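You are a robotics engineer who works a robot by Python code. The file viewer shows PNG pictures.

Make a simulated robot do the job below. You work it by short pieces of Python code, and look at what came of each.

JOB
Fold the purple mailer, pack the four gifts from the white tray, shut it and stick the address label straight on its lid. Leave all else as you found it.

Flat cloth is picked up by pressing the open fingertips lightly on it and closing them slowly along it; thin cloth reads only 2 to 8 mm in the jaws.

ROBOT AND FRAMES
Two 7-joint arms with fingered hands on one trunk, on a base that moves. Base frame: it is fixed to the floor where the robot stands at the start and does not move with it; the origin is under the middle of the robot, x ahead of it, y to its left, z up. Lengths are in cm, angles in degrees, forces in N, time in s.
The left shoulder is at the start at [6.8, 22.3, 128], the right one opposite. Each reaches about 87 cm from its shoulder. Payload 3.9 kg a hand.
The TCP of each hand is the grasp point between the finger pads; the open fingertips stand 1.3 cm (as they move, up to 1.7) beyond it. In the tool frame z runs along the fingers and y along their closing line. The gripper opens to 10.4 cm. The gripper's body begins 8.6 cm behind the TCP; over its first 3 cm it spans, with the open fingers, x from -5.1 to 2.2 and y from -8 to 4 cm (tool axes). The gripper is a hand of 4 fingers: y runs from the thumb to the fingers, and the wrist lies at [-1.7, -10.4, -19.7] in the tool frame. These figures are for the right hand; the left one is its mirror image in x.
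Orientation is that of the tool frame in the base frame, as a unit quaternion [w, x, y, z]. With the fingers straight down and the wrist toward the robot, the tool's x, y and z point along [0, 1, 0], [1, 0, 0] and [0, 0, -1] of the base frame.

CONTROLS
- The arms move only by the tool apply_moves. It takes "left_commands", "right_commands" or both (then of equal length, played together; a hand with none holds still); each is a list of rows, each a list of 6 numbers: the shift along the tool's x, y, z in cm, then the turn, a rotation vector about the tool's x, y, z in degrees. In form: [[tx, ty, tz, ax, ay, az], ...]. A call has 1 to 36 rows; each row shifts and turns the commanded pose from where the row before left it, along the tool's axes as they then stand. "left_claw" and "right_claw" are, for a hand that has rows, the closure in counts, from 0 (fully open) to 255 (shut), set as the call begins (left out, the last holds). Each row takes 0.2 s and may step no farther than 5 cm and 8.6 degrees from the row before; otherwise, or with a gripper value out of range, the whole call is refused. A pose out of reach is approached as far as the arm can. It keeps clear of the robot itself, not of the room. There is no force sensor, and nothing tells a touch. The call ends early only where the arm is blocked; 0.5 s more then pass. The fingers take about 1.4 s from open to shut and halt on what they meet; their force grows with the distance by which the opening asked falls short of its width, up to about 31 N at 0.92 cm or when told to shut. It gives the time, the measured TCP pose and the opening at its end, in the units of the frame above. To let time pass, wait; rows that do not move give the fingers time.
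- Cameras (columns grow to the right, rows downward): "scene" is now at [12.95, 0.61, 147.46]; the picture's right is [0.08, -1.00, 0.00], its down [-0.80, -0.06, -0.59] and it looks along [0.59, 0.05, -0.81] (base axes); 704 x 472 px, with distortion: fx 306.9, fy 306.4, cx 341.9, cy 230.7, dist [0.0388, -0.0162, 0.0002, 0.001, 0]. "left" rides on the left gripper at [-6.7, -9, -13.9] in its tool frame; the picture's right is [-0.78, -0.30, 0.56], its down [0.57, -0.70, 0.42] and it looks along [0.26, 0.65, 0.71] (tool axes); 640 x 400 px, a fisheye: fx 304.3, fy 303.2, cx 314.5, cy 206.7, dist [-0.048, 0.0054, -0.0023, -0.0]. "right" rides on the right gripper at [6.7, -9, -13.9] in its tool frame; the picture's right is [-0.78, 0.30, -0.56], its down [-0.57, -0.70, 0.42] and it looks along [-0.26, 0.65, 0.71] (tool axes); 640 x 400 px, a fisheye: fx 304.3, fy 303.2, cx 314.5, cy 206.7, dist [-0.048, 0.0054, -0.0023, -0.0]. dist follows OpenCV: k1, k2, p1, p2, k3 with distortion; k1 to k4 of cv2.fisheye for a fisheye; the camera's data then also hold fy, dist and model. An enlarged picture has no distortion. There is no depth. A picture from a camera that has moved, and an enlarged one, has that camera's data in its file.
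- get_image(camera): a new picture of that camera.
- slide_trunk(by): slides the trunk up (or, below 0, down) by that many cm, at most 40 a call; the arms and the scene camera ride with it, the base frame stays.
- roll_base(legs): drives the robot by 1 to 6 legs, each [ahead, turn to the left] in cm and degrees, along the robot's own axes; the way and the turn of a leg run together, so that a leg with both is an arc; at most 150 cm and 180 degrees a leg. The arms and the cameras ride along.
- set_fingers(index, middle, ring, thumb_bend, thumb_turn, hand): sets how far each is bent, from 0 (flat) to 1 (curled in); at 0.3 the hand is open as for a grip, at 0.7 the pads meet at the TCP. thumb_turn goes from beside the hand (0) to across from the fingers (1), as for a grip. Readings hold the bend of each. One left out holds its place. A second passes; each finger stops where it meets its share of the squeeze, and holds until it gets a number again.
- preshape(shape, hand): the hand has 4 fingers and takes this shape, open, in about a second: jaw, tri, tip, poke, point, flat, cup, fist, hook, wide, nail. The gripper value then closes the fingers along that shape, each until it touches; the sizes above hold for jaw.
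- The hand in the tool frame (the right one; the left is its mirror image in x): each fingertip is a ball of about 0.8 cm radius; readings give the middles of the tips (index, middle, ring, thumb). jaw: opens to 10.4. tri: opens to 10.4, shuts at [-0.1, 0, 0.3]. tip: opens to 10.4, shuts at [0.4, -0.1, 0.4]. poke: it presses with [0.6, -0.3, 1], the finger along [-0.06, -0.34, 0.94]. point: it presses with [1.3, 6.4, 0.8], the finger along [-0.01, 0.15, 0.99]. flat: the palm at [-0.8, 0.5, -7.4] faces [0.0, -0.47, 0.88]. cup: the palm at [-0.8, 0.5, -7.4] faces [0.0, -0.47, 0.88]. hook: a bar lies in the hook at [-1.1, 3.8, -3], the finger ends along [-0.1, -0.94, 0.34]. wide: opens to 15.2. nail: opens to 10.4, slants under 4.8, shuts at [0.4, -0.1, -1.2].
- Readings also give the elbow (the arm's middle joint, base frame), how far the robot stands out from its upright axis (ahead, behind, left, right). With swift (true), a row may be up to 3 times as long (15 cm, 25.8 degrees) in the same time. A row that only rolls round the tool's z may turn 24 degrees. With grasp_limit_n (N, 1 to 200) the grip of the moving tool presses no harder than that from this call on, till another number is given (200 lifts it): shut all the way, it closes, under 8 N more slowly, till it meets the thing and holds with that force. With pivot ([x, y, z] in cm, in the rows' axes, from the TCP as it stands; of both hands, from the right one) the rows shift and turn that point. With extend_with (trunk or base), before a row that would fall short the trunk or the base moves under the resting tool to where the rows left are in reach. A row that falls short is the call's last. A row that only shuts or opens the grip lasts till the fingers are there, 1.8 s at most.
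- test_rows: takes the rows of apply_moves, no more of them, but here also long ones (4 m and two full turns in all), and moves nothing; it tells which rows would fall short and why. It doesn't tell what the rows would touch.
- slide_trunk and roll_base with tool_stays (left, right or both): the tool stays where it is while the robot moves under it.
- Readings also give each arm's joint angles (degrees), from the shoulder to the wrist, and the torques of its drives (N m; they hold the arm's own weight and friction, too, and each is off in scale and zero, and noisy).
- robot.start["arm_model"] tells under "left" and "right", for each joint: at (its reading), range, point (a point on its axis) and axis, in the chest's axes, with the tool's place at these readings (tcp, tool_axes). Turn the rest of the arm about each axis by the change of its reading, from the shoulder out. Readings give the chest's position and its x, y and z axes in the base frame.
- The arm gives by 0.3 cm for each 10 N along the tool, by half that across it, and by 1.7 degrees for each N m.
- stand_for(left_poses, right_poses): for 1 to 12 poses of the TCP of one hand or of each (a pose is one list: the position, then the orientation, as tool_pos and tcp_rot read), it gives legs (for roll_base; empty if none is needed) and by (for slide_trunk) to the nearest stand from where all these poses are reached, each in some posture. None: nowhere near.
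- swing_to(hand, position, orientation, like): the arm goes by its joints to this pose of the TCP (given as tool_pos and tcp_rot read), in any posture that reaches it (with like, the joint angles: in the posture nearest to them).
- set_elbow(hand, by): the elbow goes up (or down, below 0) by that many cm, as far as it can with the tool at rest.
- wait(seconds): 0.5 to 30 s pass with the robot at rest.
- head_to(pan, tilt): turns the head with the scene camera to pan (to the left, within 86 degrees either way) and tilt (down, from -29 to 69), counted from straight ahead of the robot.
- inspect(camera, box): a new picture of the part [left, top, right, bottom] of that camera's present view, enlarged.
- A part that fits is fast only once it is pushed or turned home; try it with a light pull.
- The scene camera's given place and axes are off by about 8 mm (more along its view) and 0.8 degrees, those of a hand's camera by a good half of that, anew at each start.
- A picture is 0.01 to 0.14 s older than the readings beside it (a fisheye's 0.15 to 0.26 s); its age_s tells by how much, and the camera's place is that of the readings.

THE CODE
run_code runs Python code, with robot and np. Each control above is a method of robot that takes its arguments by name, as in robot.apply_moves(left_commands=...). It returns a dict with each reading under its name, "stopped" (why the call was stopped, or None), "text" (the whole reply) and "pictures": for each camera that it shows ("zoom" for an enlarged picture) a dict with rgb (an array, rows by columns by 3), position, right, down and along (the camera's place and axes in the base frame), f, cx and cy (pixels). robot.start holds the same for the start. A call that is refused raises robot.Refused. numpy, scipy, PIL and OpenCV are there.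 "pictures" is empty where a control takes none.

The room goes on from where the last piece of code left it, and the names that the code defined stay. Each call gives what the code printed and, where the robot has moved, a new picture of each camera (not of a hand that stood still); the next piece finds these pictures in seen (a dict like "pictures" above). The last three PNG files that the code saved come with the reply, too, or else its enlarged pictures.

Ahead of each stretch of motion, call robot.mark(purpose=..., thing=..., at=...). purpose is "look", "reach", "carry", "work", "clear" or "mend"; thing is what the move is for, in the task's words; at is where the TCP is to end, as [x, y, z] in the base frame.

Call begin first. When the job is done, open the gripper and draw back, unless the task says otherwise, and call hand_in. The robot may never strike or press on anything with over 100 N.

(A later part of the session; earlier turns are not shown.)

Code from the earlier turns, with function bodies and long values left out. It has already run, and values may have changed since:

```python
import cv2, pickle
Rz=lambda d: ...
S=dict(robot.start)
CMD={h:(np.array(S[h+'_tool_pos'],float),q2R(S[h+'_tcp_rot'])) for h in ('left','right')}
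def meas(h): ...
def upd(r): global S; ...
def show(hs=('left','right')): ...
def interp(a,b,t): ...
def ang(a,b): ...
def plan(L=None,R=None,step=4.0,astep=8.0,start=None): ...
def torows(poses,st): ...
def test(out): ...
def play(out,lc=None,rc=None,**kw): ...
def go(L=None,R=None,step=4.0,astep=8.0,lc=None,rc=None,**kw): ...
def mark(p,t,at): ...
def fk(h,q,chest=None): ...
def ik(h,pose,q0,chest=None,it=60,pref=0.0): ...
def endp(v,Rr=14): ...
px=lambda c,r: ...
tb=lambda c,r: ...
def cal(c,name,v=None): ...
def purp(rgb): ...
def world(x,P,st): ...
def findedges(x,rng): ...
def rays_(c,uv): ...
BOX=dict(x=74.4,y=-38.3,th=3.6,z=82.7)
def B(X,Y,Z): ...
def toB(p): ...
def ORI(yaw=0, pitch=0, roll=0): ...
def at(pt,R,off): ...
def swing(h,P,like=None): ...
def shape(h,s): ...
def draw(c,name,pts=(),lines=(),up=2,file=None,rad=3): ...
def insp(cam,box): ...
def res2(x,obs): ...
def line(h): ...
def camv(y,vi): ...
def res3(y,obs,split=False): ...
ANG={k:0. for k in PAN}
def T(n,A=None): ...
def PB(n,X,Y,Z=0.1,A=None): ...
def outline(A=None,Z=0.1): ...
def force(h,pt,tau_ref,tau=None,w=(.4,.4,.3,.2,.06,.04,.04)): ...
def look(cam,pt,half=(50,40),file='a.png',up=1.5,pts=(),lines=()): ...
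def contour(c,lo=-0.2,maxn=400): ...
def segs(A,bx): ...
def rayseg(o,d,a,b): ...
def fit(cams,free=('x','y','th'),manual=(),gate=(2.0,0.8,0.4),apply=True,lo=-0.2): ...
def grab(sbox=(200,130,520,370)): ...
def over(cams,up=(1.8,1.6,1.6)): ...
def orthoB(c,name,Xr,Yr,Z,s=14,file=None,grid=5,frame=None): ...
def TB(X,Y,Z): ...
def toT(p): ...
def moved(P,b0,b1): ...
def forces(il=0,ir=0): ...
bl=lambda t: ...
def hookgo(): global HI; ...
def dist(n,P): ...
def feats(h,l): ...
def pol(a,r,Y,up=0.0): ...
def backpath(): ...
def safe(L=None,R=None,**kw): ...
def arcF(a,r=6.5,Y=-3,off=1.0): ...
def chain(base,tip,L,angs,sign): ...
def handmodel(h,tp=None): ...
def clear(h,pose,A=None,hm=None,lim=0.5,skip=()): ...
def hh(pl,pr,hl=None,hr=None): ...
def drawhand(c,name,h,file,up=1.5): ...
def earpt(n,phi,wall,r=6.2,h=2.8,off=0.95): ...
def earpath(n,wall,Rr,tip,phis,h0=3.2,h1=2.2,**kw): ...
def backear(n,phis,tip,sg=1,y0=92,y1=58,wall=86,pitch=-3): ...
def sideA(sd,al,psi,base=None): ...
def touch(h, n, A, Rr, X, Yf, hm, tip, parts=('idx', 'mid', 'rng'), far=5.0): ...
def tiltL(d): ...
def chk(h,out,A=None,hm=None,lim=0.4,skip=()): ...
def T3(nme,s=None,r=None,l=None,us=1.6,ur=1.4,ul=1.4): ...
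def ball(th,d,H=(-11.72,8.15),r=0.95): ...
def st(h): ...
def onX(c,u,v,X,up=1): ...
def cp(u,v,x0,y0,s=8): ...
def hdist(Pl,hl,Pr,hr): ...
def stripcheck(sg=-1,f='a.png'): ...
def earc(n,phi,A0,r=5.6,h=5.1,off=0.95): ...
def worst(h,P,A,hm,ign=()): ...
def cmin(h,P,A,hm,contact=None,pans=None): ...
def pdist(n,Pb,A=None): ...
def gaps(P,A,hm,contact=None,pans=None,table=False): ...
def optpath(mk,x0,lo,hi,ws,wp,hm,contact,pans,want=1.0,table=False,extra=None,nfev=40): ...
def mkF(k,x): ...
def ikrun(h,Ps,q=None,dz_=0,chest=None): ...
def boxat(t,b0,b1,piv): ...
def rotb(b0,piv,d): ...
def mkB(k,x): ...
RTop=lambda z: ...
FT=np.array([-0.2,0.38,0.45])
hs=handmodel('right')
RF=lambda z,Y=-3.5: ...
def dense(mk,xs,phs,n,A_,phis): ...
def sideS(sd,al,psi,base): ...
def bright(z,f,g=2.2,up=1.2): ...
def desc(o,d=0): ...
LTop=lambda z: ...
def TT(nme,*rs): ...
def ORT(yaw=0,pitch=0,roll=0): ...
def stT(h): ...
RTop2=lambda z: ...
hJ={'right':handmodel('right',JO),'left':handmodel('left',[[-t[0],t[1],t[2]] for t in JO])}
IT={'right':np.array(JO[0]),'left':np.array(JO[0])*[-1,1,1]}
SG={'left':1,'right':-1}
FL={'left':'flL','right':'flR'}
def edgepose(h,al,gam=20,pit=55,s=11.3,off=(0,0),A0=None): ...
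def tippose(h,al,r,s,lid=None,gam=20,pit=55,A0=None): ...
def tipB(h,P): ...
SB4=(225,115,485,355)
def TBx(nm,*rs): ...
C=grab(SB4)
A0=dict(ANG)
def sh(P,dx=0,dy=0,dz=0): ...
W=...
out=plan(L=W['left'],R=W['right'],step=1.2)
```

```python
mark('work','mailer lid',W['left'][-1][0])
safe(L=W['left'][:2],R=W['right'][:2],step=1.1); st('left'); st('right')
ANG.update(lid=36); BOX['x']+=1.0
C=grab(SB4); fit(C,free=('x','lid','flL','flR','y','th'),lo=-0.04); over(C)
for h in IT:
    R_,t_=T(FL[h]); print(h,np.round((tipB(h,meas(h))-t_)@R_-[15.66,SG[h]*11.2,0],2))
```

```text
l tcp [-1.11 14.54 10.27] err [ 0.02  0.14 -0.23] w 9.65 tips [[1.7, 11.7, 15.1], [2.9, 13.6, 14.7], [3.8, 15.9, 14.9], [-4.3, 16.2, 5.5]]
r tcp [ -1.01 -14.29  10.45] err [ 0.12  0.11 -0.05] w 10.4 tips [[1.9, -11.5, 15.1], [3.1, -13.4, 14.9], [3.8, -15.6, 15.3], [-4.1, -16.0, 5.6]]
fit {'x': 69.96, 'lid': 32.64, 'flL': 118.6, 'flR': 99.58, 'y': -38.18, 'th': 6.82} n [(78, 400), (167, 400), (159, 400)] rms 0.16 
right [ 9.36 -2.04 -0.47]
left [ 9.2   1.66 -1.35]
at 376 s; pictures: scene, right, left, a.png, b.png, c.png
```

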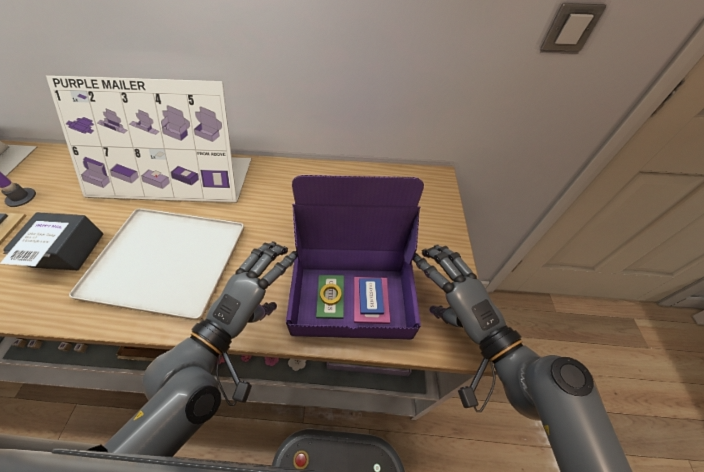

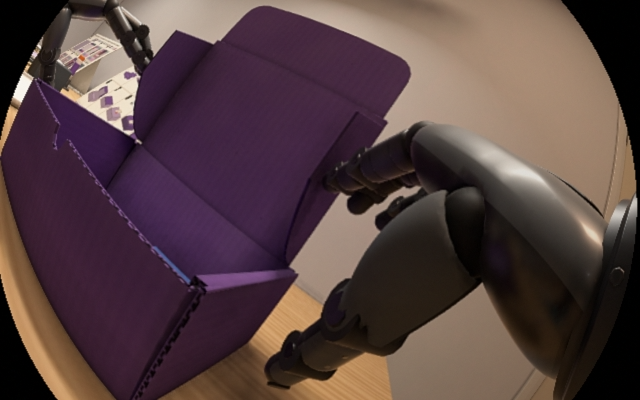

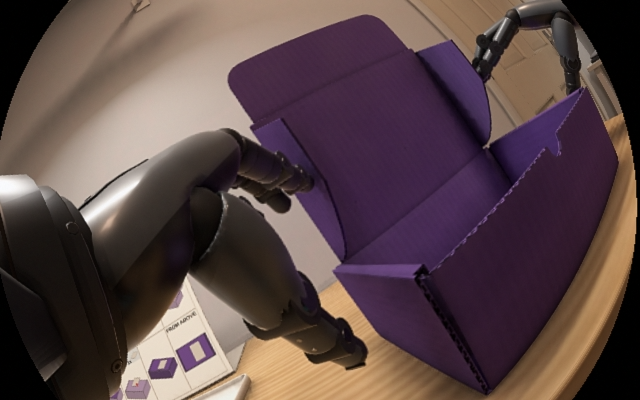

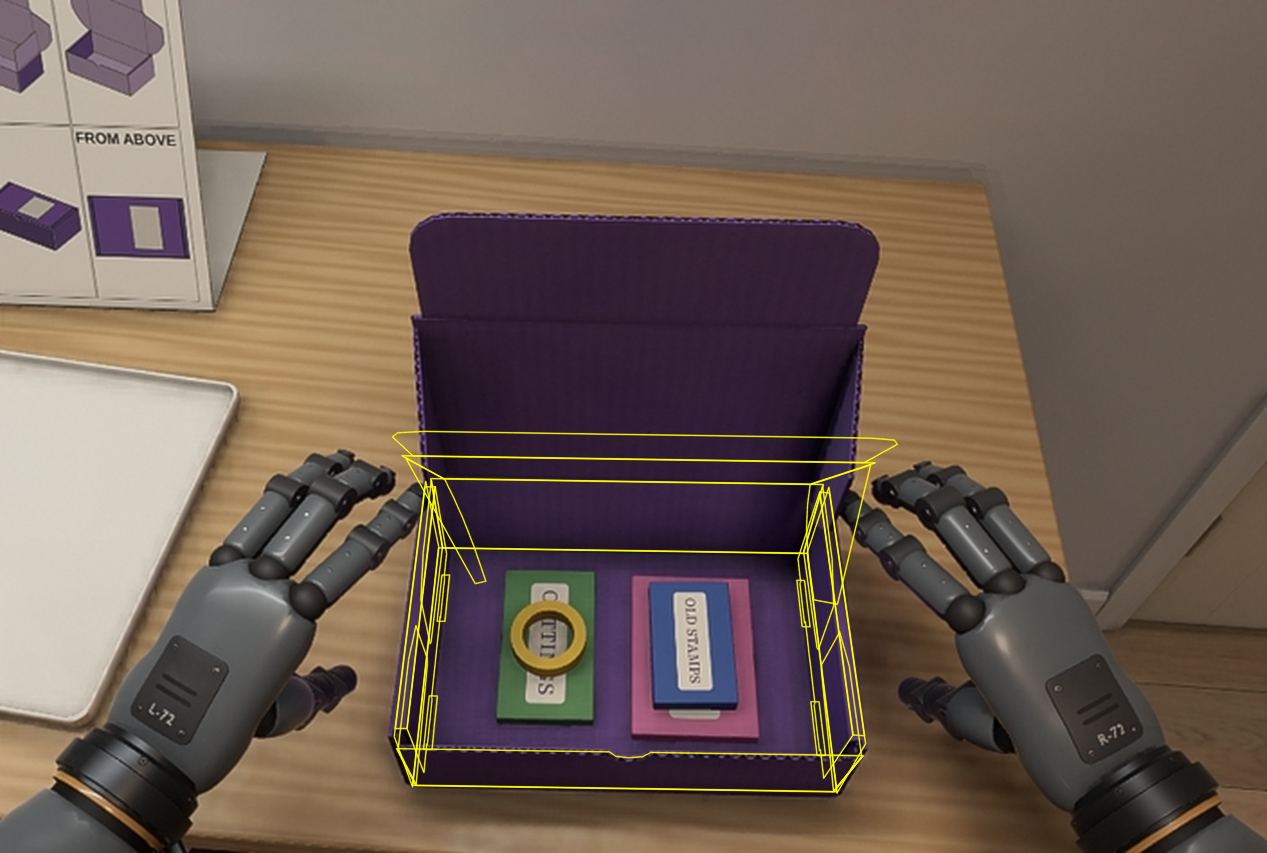

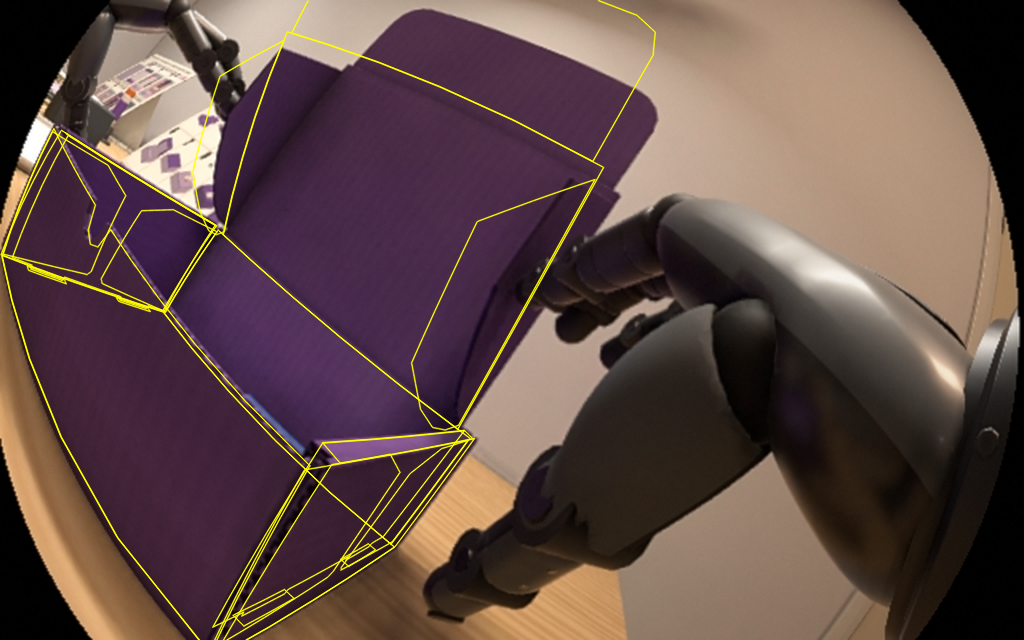

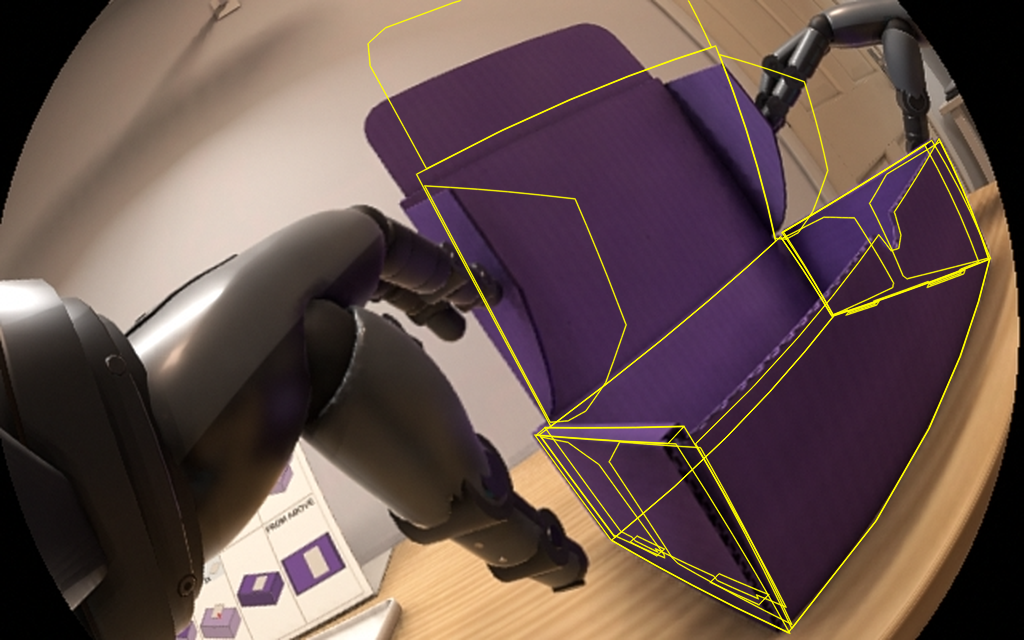

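```python
ANG.update(lid=6,flL=95,flR=95,tuck=-2); BOX.update(x=70.0,y=-38.17,th=6.6)
fit(C,free=('x','lid','flL','flR','y','th','tuck'),lo=-0.04); over(C)
for h in IT:
    R_,t_=T(FL[h]); print(h,tipB(h,meas(h)),np.round((tipB(h,meas(h))-t_)@R_-[15.66,SG[h]*11.2,0],2))
print(S['left_bend'],S['right_bend'],S['left_fingertips'],S['right_fingertips'])
```

```text
fit {'x': 69.94, 'lid': 5.88, 'flL': 96.39, 'flR': 96.06, 'y': -38.19, 'th': 6.73, 'tuck': 1.23} n [(191, 400), (353, 400), (295, 400)] rms 0.15 
right [  1.91 -11.42  14.92] [ 7.4  -5.99 -0.76]
left [ 1.91 11.69 14.76] [ 7.24  5.97 -1.06]
[0.28, 0.3, 0.3, 0.36, 0.98] [0.28, 0.3, 0.3, 0.29, 0.97] [[-1.21, 6.17, 0.13], [1.06, 5.98, 0.47], [3.55, 5.97, 0.06], [0.01, -6.02, 0.04]] [[1.11, 6.02, 0.19], [-1.1, 6.02, 0.42], [-3.47, 6.03, -0.07], [-0.04, -5.95, 0.2]]
at 376 s; pictures: a.png, b.png, c.png
```

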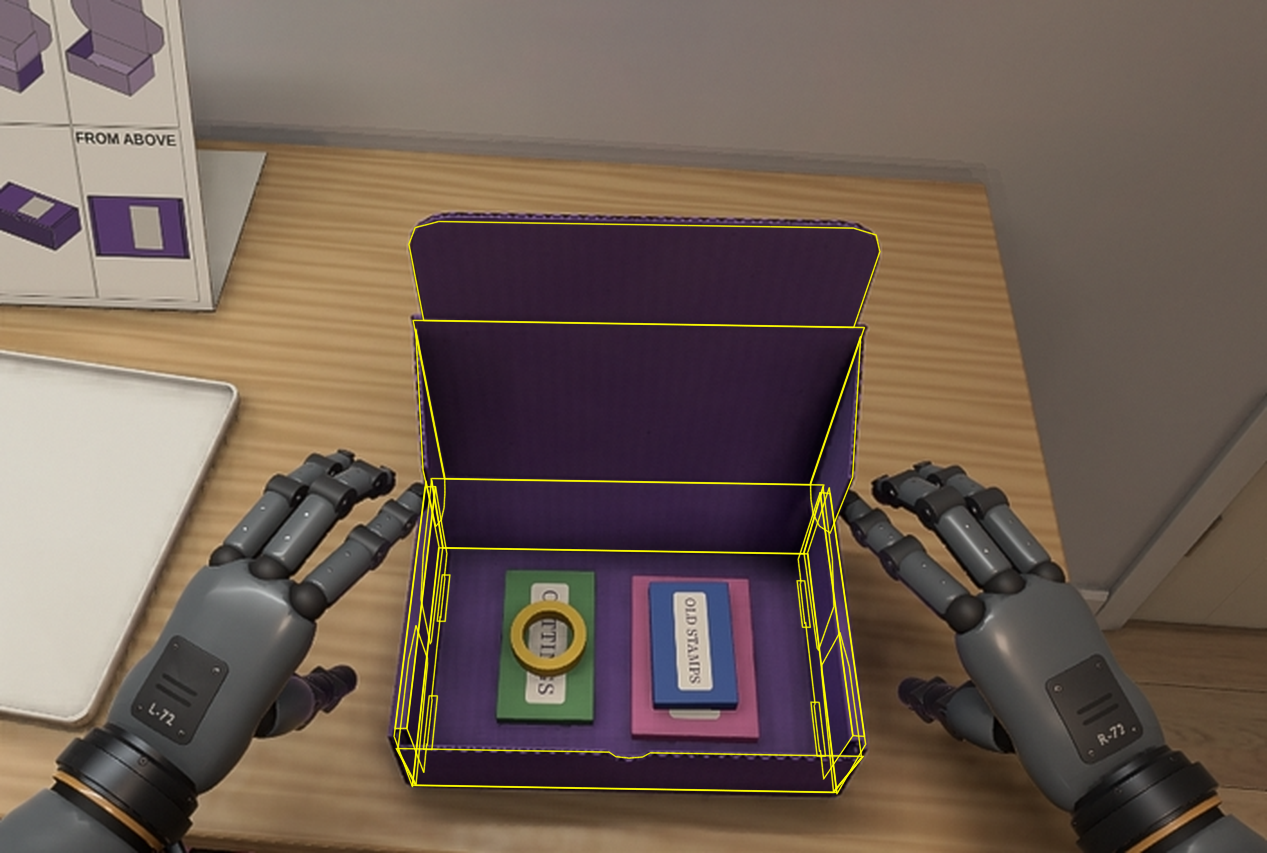

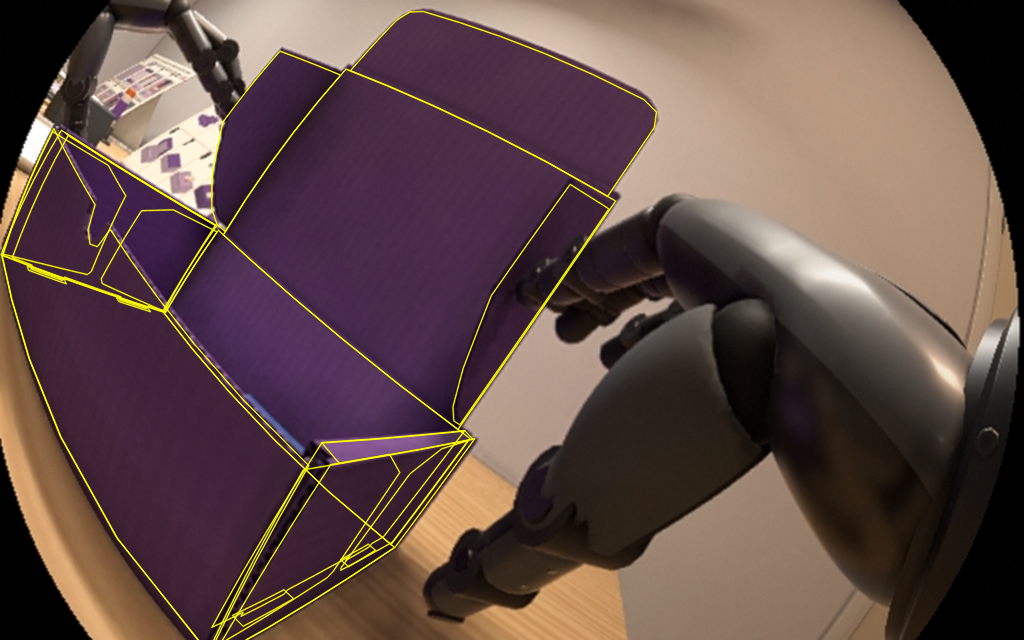

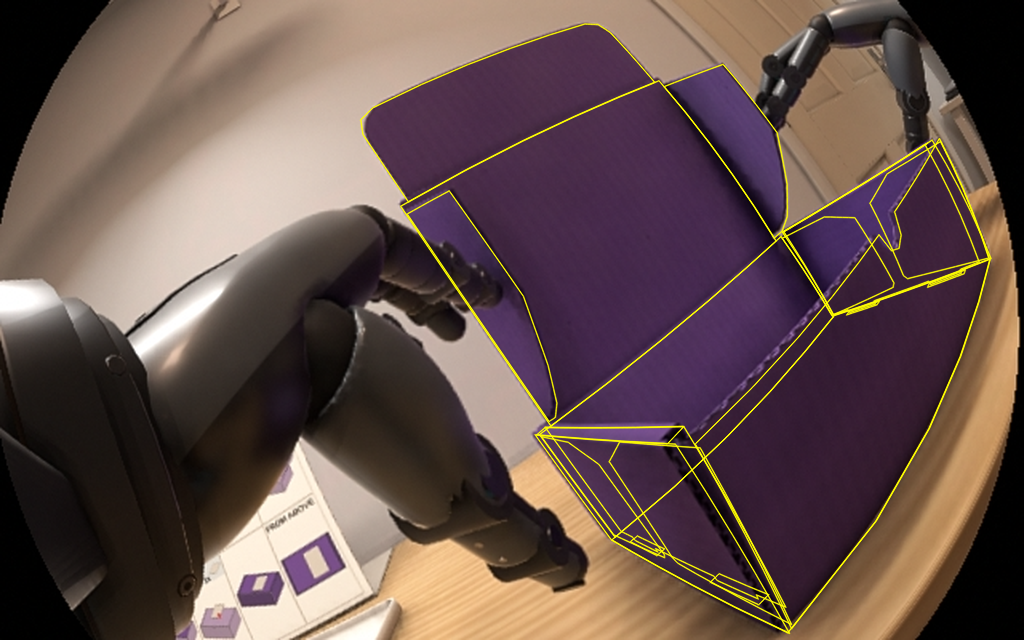

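```python
zr=look('right',B(7.5,-11.5,8.6),(45,34),'a.png',up=1.5); bright(zr,'a.png') if False else None
zl=look('left',B(7.5,11.5,8.6),(45,34),'b.png',up=1.5)
zs=look('scene',B(7.5,-11.5,8.6),(30,24),'c.png',up=1.5)
from PIL import Image
for z,f in ((zr,'a.png'),(zl,'b.png'),(zs,'c.png')):
    im=(255*np.clip(z['rgb']/255.*1.6,0,1)**0.7).astype(np.uint8); Image.fromarray(cv2.resize(im,None,fx=1.5,fy=1.5,interpolation=cv2.INTER_CUBIC)).save(f)
```

```text
at 380 s; pictures: a.png, b.png, c.png
```

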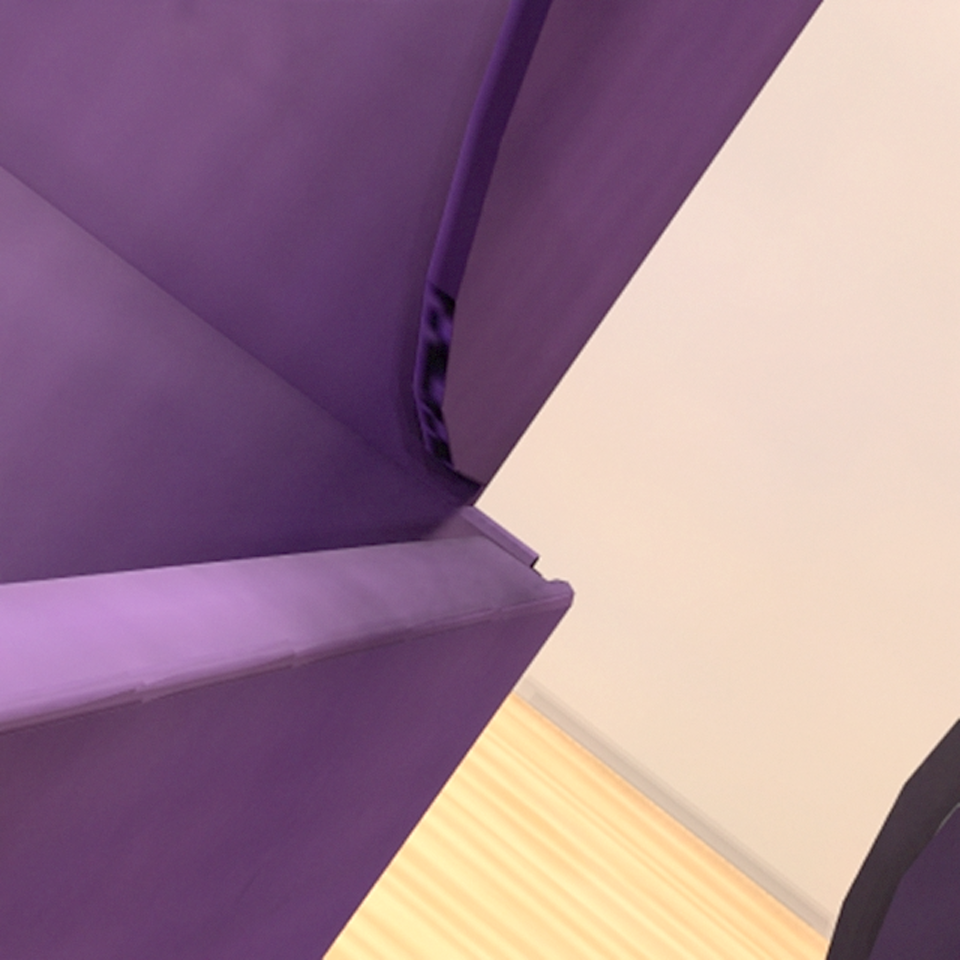

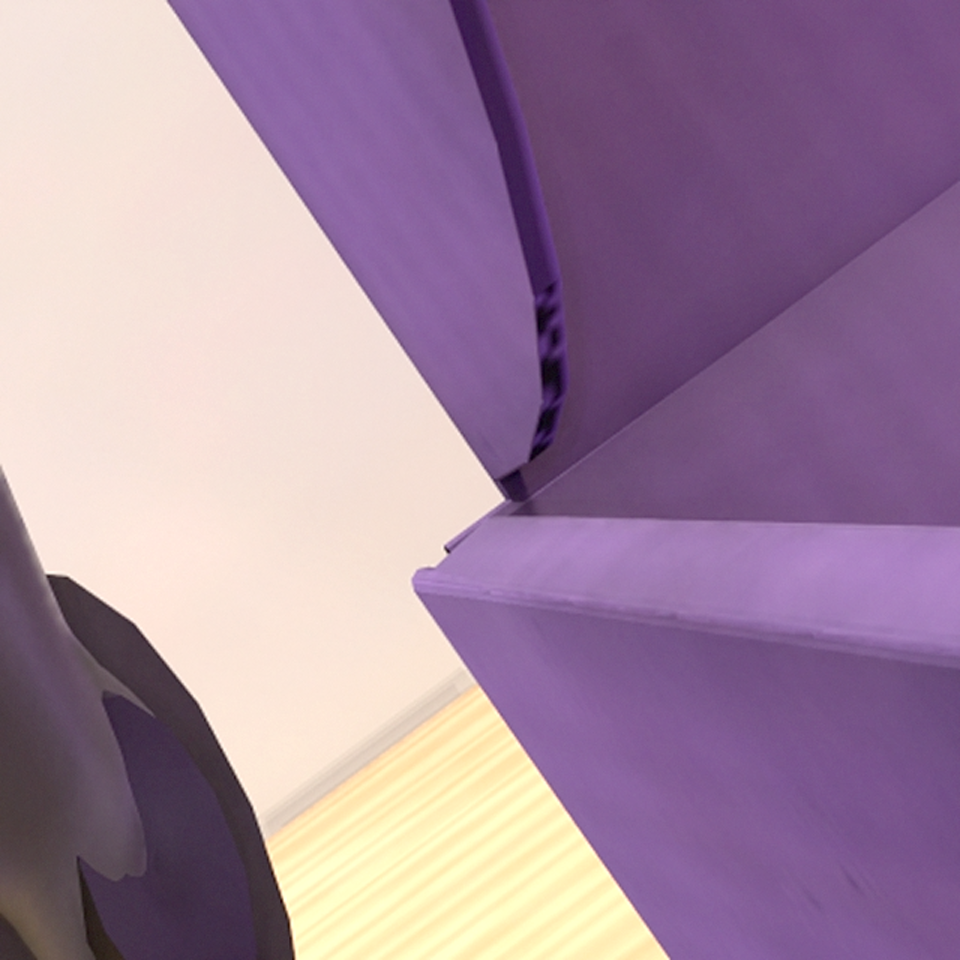

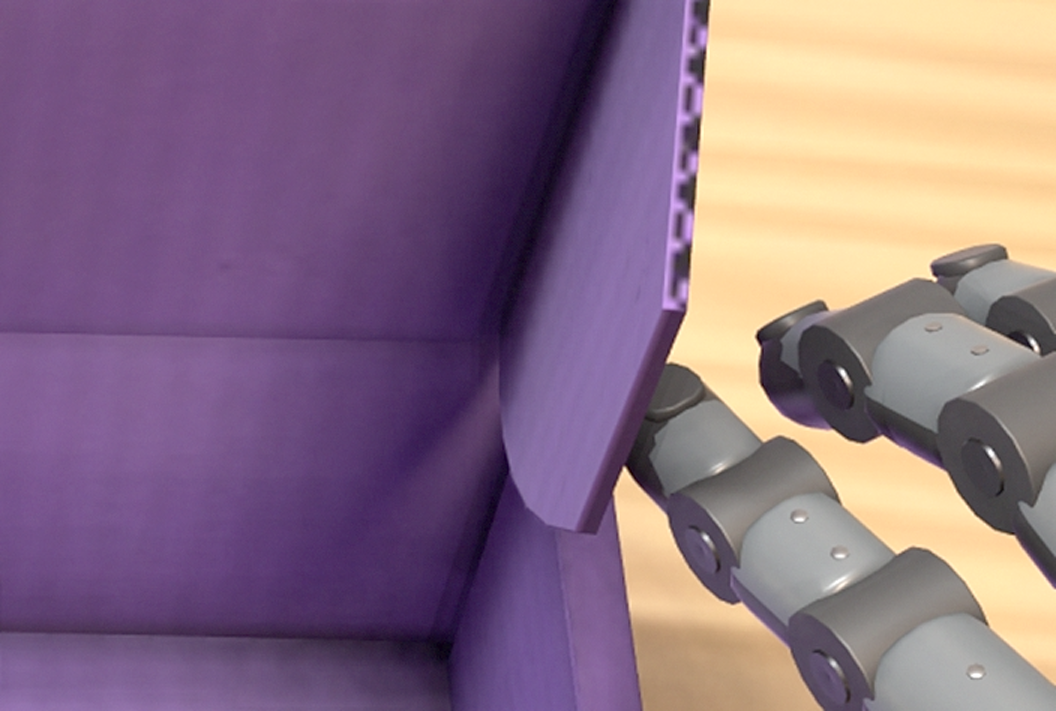

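```python
W={h:[at(B(1.9,SG[h]*13.6,15.3),ORI(-SG[h]*28,52),IT[h]),at(B(1.8,SG[h]*17.0,17.0),ORI(-SG[h]*(22 if h=='left' else 36),52),IT[h])] for h in IT}
mark('mend','side flaps of the mailer lid',W['left'][-1][0])
safe(L=W['left'],R=W['right'],step=[1.1,1.9]); st('left'); st('right')
ANG.update(flL=58,flR=58,lid=4)
C=grab(SB4); fit(C,free=('x','lid','flL','flR','y','th','tuck'),lo=-0.04); over(C)
```

```text
l tcp [-1.27 19.51 12.37] err [ 0.07 -0.05 -0.17] w 9.53 tips [[1.8, 16.9, 16.5], [2.9, 19.0, 16.8], [3.5, 21.4, 17.0], [-4.7, 20.9, 7.6]]
r tcp [ -0.47 -20.26  12.53] err [ 0.16 -0.01 -0.01] w 10.27 tips [[1.8, -17.2, 16.6], [3.4, -18.8, 17.0], [4.5, -20.9, 17.3], [-3.3, -22.4, 7.7]]
fit {'x': 70.12, 'lid': 2.03, 'flL': 57.26, 'flR': 55.31, 'y': -38.03, 'th': 6.41, 'tuck': 2.35} n [(217, 400), (387, 400), (306, 400)] rms 0.16
at 382 s; pictures: scene, right, left, a.png, b.png, c.png
```

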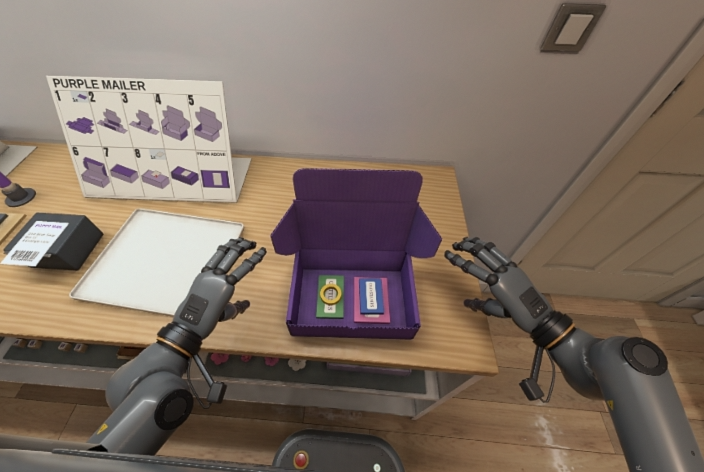

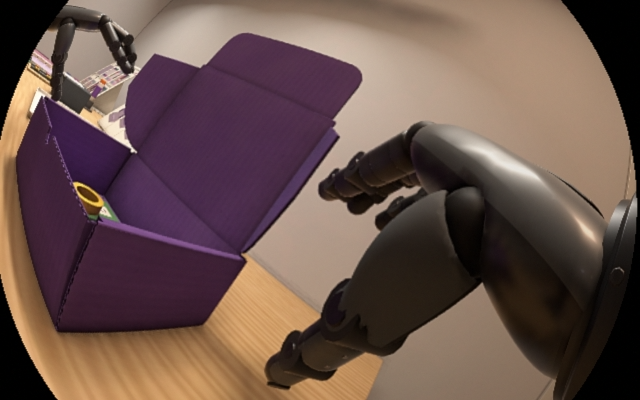

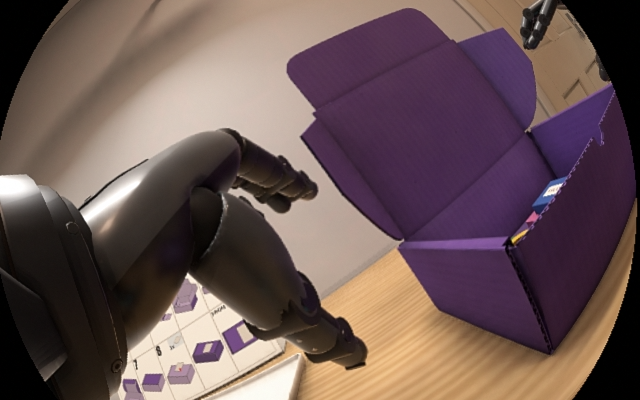

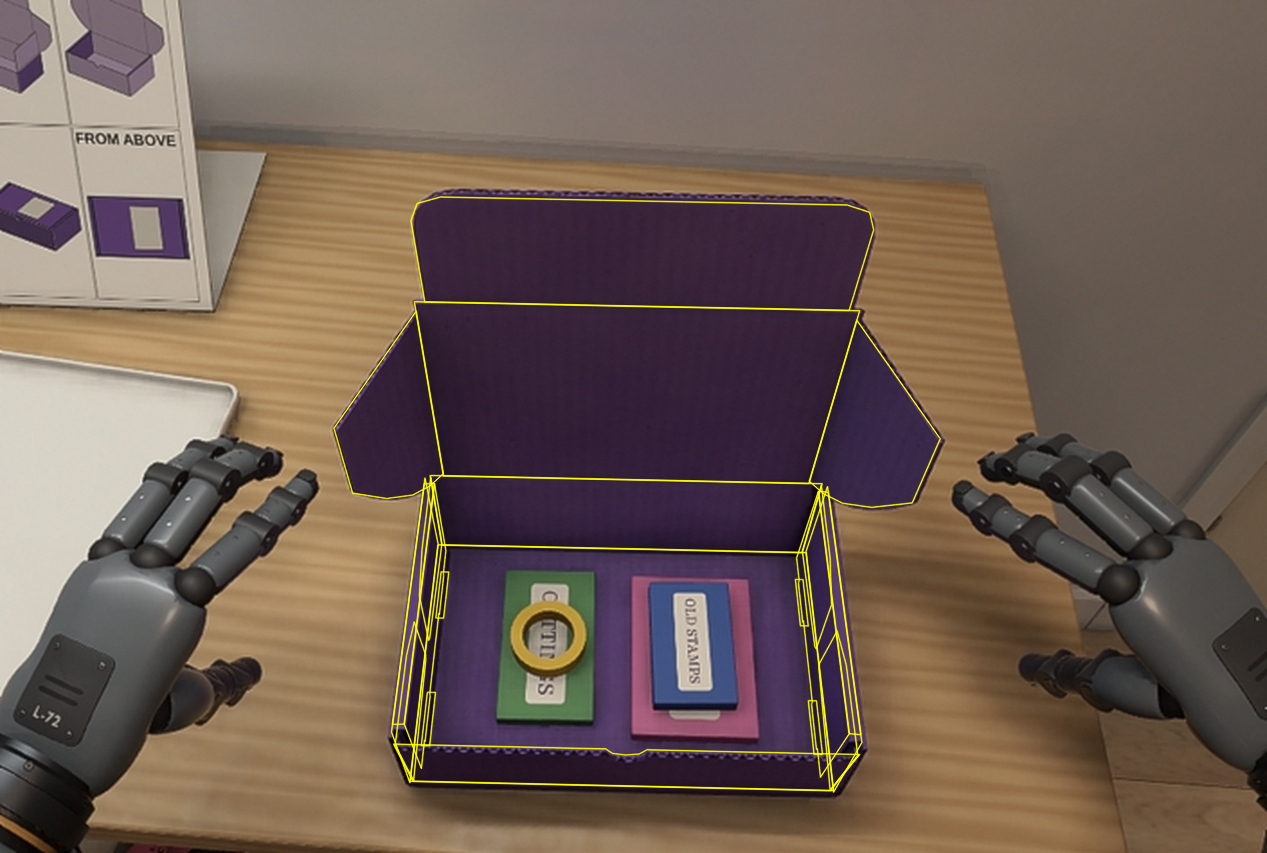

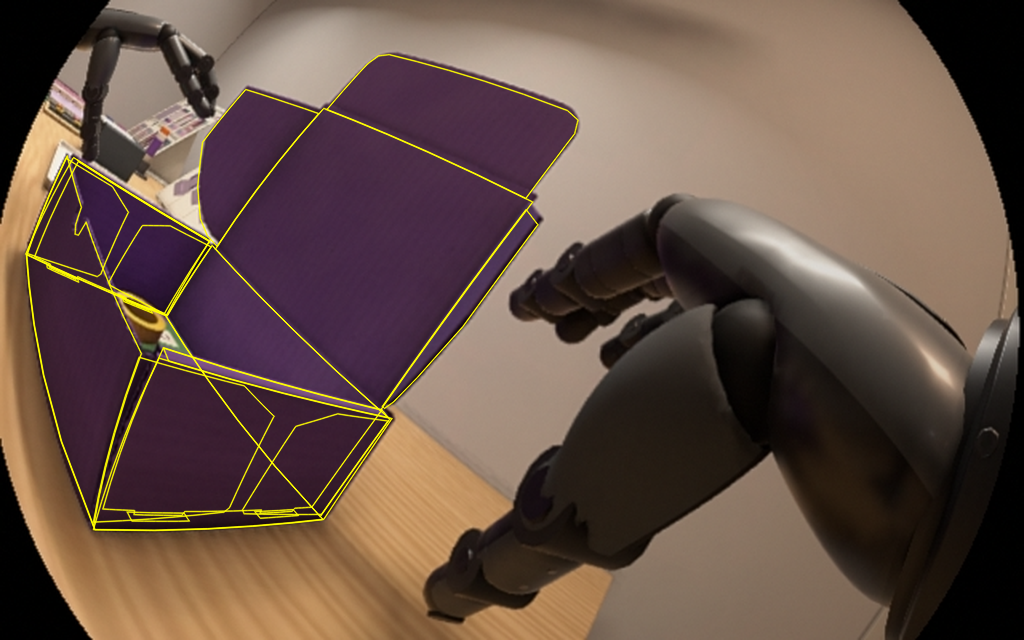

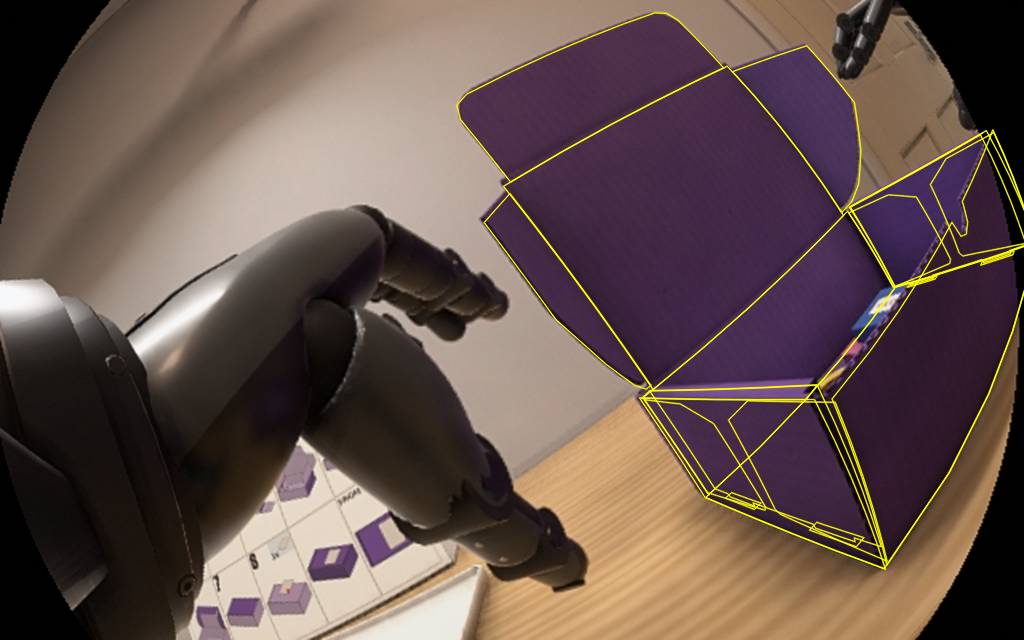

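```python
BOX.update(x=70.05,y=-38.1,th=6.45); ANG.update(tuck=1); A0=dict(ANG)
MT=np.array([1.1,6.0,0.42])  # left middle tip
RA=ORI(0,62)
PA=at(B(*PB('lid',15.66+11.7,3.0,0.2+0.85,A0)),RA,MT); print('prop',np.round(toB(PA[0]+RA@MT),2))
for b in (0,80,90,95): print(b,clear('left',PA,dict(A0,tuck=b),hJ['left'],1.2))
RB=ORI(90,40)
def tuckpose(b,t,A=None,Y=2.0,R=None):
    A=dict(A or A0); A['tuck']=b
    return touch('right','tuck',A,RB if R is None else R,31.05+t,Y,hs,FT,parts=('idx','mid','rng','th2','th1','th0','pal'))
TB_=[(0,6.0),(15,5.7),(30,5.4),(50,5.1),(70,5.0),(90,5.0)]
PT=[tuckpose(b,t) for b,t in TB_]
for (b,t),P in zip(TB_,PT): print(b,np.round(toB(P[0]+P[1]@FT),2),clear('right',P,dict(A0,tuck=b),hs,0.35),hh(PA,P,hJ['left'],hs))
WL=[at(B(-0.5,16.5,20.5),ORI(-16,54),IT['left']),at(B(-0.5,8,22.0),ORI(-6,57),IT['left']),at(B(3.5,1.2,20.6),ORI(0,61),IT['left']),sh(PA,-0.3)]
WR=[at(B(5,-21,18),ORI(52,48),FT),at(B(10.5,-18,25.5),ORI(72,43),FT),at(B(12,-7,29.5),RB,FT),sh(PT[0],0.8)]
out=plan(L=WL,R=WR,step=4.0); print(test(out)[:60],len(out['left']))
chk('left',out,hm=hJ['left'],lim=1.0); chk('right',out,hm=hs,lim=1.0); chk('right',{'right':out['right'][:6]},hm=hJ['right'],lim=1.0)
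print(ikrun('left',out['left'][::3]),ikrun('right',out['right'][::3]+PT[::2]))
```

```text
prop [ 7.57  3.   19.54]
0 {'lid:idx3': 0.2, 'lid:mid3': 0.0, 'lid:rng3': 0.4}
80 {'lid:idx3': 0.2, 'lid:mid3': 0.0, 'lid:rng3': 0.4}
90 {'lid:idx3': 0.2, 'lid:mid3': 0.0, 'lid:rng3': 0.4, 'tuck:mid1': 1.0, 'tuck:mid2': 1.0}
95 {'lid:idx3': 0.2, 'lid:mid3': 0.0, 'lid:rng3': 0.4, 'tuck:idx1': 0.7, 'tuck:idx2': 0.9, 'tuck:mid1': 0.6, 'tuck:mid2': 0.6, 'tuck:rng1': 1.0, 'tuck:rng2': 1.1}
0 [10.58  2.   29.18] {'tuck:idx2': 0.1, 'tuck:idx3': -0.0, 'tuck:th1': 0.3} (7.7, 'mid2', 'th2')
15 [ 8.94  2.   29.18] {'tuck:idx3': -0.0} (7.1, 'mid2', 'th2')
30 [ 7.44  2.   28.76] {'tuck:idx3': -0.0} (6.3, 'mid2', 'th2')
50 [ 5.71  2.   27.68] {'tuck:idx3': 0.0, 'tuck:th2': 0.2} (4.7, 'mid1', 'th2')
70 [ 4.41  2.   26.28] {'tuck:idx3': 0.2, 'tuck:th2': 0.0} (3.2, 'mid1', 'th2')
90 [ 3.61  2.   24.66] {'tuck:th2': -0.0} (1.6, 'idx1', 'th2')
left hand would fall short: row 6 (row 6: the arm would meet 12
l 11 {'lid:idx3': 0.5, 'lid:mid3': 0.3, 'lid:rng3': 0.7}
r 7 {'tuck:idx2': 1.0}
r 11 {'tuck:idx2': 0.9, 'tuck:idx3': 0.9}
[([-49, 25, -21, 136, 22, 9, -16], 0.0, 8, 32), ([-57, 7, -30, 135, -8, 11, -6], 0.0, 9, 30), ([-58, -6, -46, 131, 19, 16, -52], 0.0, 8, 34), ([-39, -3, -47, 123, 56, 29, -84], 0.0, 20, 40)] [([-27, 32, 8, 124, 113, -42, -77], 0.0, 20, 40), ([-7, 44, 6, 115, 117, -55, -66], 0.0, 29, 44), ([19, 47, -5, 102, 120, -70, -61], 0.0, 42, 48), ([35, 40, -17, 98, 118, -72, -57], 0.0, 43, 50), ([36, 37, -23, 103, 112, -65, -52], 0.0, 41, 49), ([31, 40, -22, 110, 112, -62, -50], 0.0, 34, 46), ([25, 41, -23, 116, 110, -60, -52], 0.0, 28, 43)]
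at 384 s; pictures: scene
```

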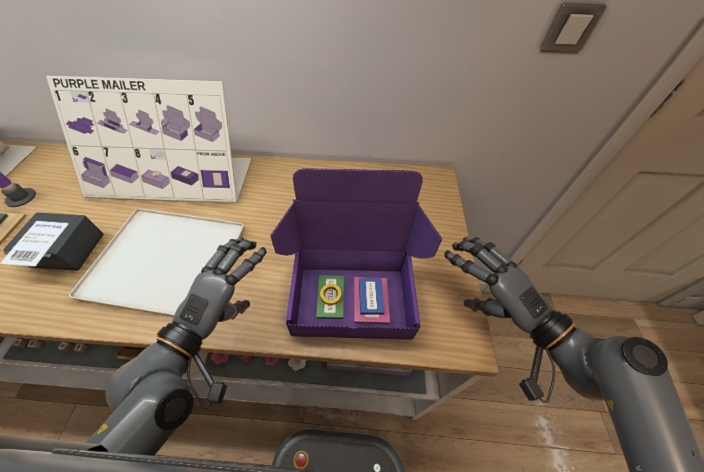

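```python
print(test(out)[:700]); print(S['left_joint angles'],S['left_elbow'],toB(np.array(S['left_elbow'])))
RT=np.array([3.5,6.0,0.03])
for yw,Yc in ((-10,6),(-20,6),(-30,6),(-30,4),(-40,5)):
  for pit in (62,55):
    RA=ORI(yw,pit); PA=at(B(*PB('lid',15.66+11.7,Yc,0.2+0.85,A0)),RA,RT)
    WL=[at(B(0.3,16.5,20.0),ORI((yw-22)/2,54),IT['left']),at(B(0.3,10,21.8),ORI(yw,pit-3),IT['left']),sh(PA,-2.5,1.0,1.0),sh(PA,-0.3)]
    o=plan(L=WL,step=4); print(yw,Yc,pit,test(o)[:110].split('\n')[0],clear('left',PA,dict(A0,tuck=92),hJ['left'],0.9))
```

```text
left hand would fall short: row 6 (row 6: the arm would meet the robot's body; short by 1.5 cm and 2.0 degrees; another posture of the arm reaches the last pose; with extend_with the robot looks for a place from which the rows are in reach)
left fingertips at the last pose, as now bent (base frame): [[77.0, -36.7, 101.0], [76.9, -34.4, 101.5], [76.4, -32.0, 101.6], [71.2, -36.1, 91.0]]
right fingertips at the last pose, as now bent (base frame): [[79.4, -31.1, 114.5], [81.6, -30.5, 114.8], [84.0, -30.4, 115.1], [81.6, -39.9, 107.3]]
[-45.6, 32.8, -19.5, 136.0, 45.0, 8.9, -32.2] [13.14, -5.29, 109.71] [-52.86  39.    27.71]
-10 6 62 every row is in reach {'lid:idx3': 0.6, 'lid:mid3': 0.1, 'lid:rng3': 0.0}
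-10 6 55 left hand would fall short: row 3, 6, 7 (row 3: the arm would meet the robot's body; short by 2.2 cm and 2.0 d {'lid:idx3': 0.7, 'lid:mid3': 0.1, 'lid:rng3': 0.0, 'tuck:idx1': 0.6, 'tuck:idx2': 0.9, 'tuck:mid1': 0.6, 'tuck:mid2': 0.6, 'tuck:rng1': 0.7}
-20 6 62 every row is in reach {'lid:mid3': 0.5, 'lid:rng3': 0.0}
-20 6 55 left hand would fall short: row 7 (row 7: the arm would meet the robot's body; short by 0.6 cm and 0.0 degrees {'lid:mid3': 0.5, 'lid:rng3': 0.0, 'tuck:idx1': 0.7, 'tuck:idx2': 0.8, 'tuck:mid1': 0.6, 'tuck:mid2': 0.6, 'tuck:rng1': 0.7}
-30 6 62 every row is in reach {'lid:rng3': 0.0}
-30 6 55 every row is in reach {'lid:rng3': 0.0, 'tuck:idx1': 0.7, 'tuck:idx2': 0.8, 'tuck:mid1': 0.6, 'tuck:mid2': 0.6, 'tuck:rng1': 0.6}
-30 4 62 every row is in reach {'lid:rng3': 0.0}
-30 4 55 every row is in reach {'lid:rng3': 0.0, 'tuck:idx1': 0.7, 'tuck:idx2': 0.8, 'tuck:mid1': 0.6, 'tuck:mid2': 0.6, 'tuck:rng1': 0.6}
-40 5 62 every row is in reach {'lid:rng3': 0.0}
-40 5 55 every row is in reach {'lid:rng3': 0.0, 'tuck:idx1': 0.7, 'tuck:idx2': 0.8, 'tuck:mid1': 0.6, 'tuck:mid2': 0.6, 'tuck:rng1': 0.6}
at 386 s; pictures: scene
```

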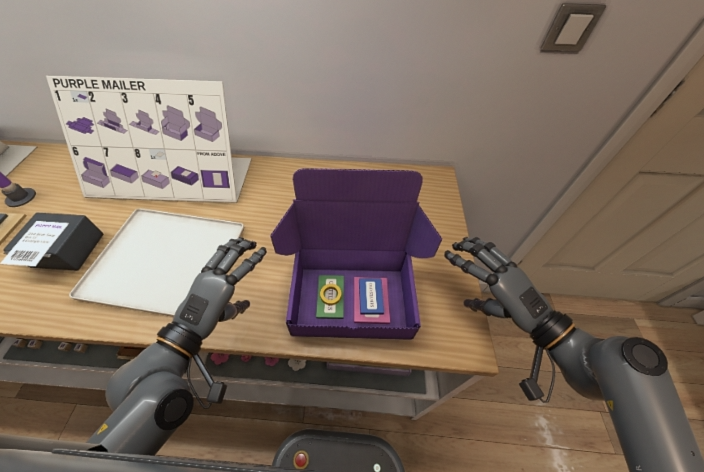

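```python
RA=ORI(-20,62); PA=at(B(*PB('lid',15.66+11.7,5.0,0.2+0.85,A0)),RA,RT)
WL=[at(B(-0.6,16.3,20.3),ORI(-22,56),IT['left']),at(B(-1.0,9.5,22.0),ORI(-20,60),IT['left']),sh(PA,-2.5,1.0,1.0),sh(PA,-0.25)]
PT=[tuckpose(b,t,Y=4.3) for b,t in TB_]
WR=[at(B(5,-21,18),ORI(52,48),FT),at(B(11,-18,25.5),ORI(72,43),FT),at(B(12.5,-5,29.5),RB,FT),sh(PT[0],0.7)]
out=plan(L=WL,R=WR,step=4.0); t=test(out); print(t[:160],len(out['left']))
chk('left',out,hm=hJ['left'],lim=1.0); chk('right',out,hm=hs,lim=1.0); chk('right',{'right':out['right'][:6]},hm=hJ['right'],lim=1.0)
print([hh(PA,P,hJ['left'],hs) for P in PT])
o2=plan(L=WL+[PA]*5,R=WR+PT[1:],step=4.0); print(test(o2)[:200])
```

```text
every row is in reach
left fingertips at the last pose, as now bent (base frame): [[75.8, -37.0, 100.9], [76.5, -34.8, 101.3], [76.9, -32.4, 101.4], [70.6, -34. 13
l 12 {'lid:mid3': 0.8, 'lid:rng3': 0.3}
r 12 {'tuck:idx2': 0.8, 'tuck:idx3': 0.8}
[(8.0, 'mid2', 'th2'), (7.3, 'mid2', 'th2'), (6.4, 'mid2', 'th2'), (4.8, 'mid1', 'th2'), (3.1, 'mid1', 'th2'), (1.4, 'mid1', 'th2')]
every row is in reach
left fingertips at the last pose, as now bent (base frame): [[76.1, -36.9, 100.9], [76.8, -34.8, 101.3], [77.1, -32.4, 101.4], [70.8, -34.5, 90.8]]
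right fingertips at the last p
at 389 s; pictures: scene
```

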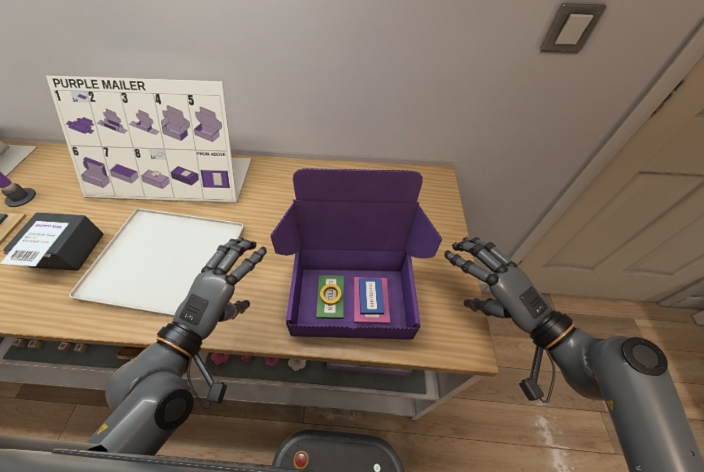

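```python
mark('reach','tuck flap of the mailer lid',PT[0][0])
r=play(out,rc=255); st('left'); st('right')
C=grab(SB4); fit(C,free=('x','lid','y','th','tuck'),lo=-0.04,apply=False); over(C)
```

```text
l tcp [ 3.45  2.46 14.08] err [-0.01 -0.23 -0.18] w 9.56 tips [[5.8, 0.4, 19.0], [6.9, 2.3, 19.1], [7.4, 4.8, 19.3], [0.8, 3.4, 8.8]]
r tcp [11.11  3.8  29.28] err [ 0.03  0.08 -0.  ] w 1.44 tips [[10.3, 5.0, 29.8], [12.2, 5.1, 29.8], [14.2, 4.9, 30.1], [11.0, 2.6, 27.8]]
fit {'x': 70.23, 'lid': 1.51, 'y': -38.23, 'th': 6.99, 'tuck': -2.74} n [(210, 400), (268, 400), (264, 400)] rms 0.17
at 393 s; pictures: scene, right, left, a.png, b.png, c.png
```

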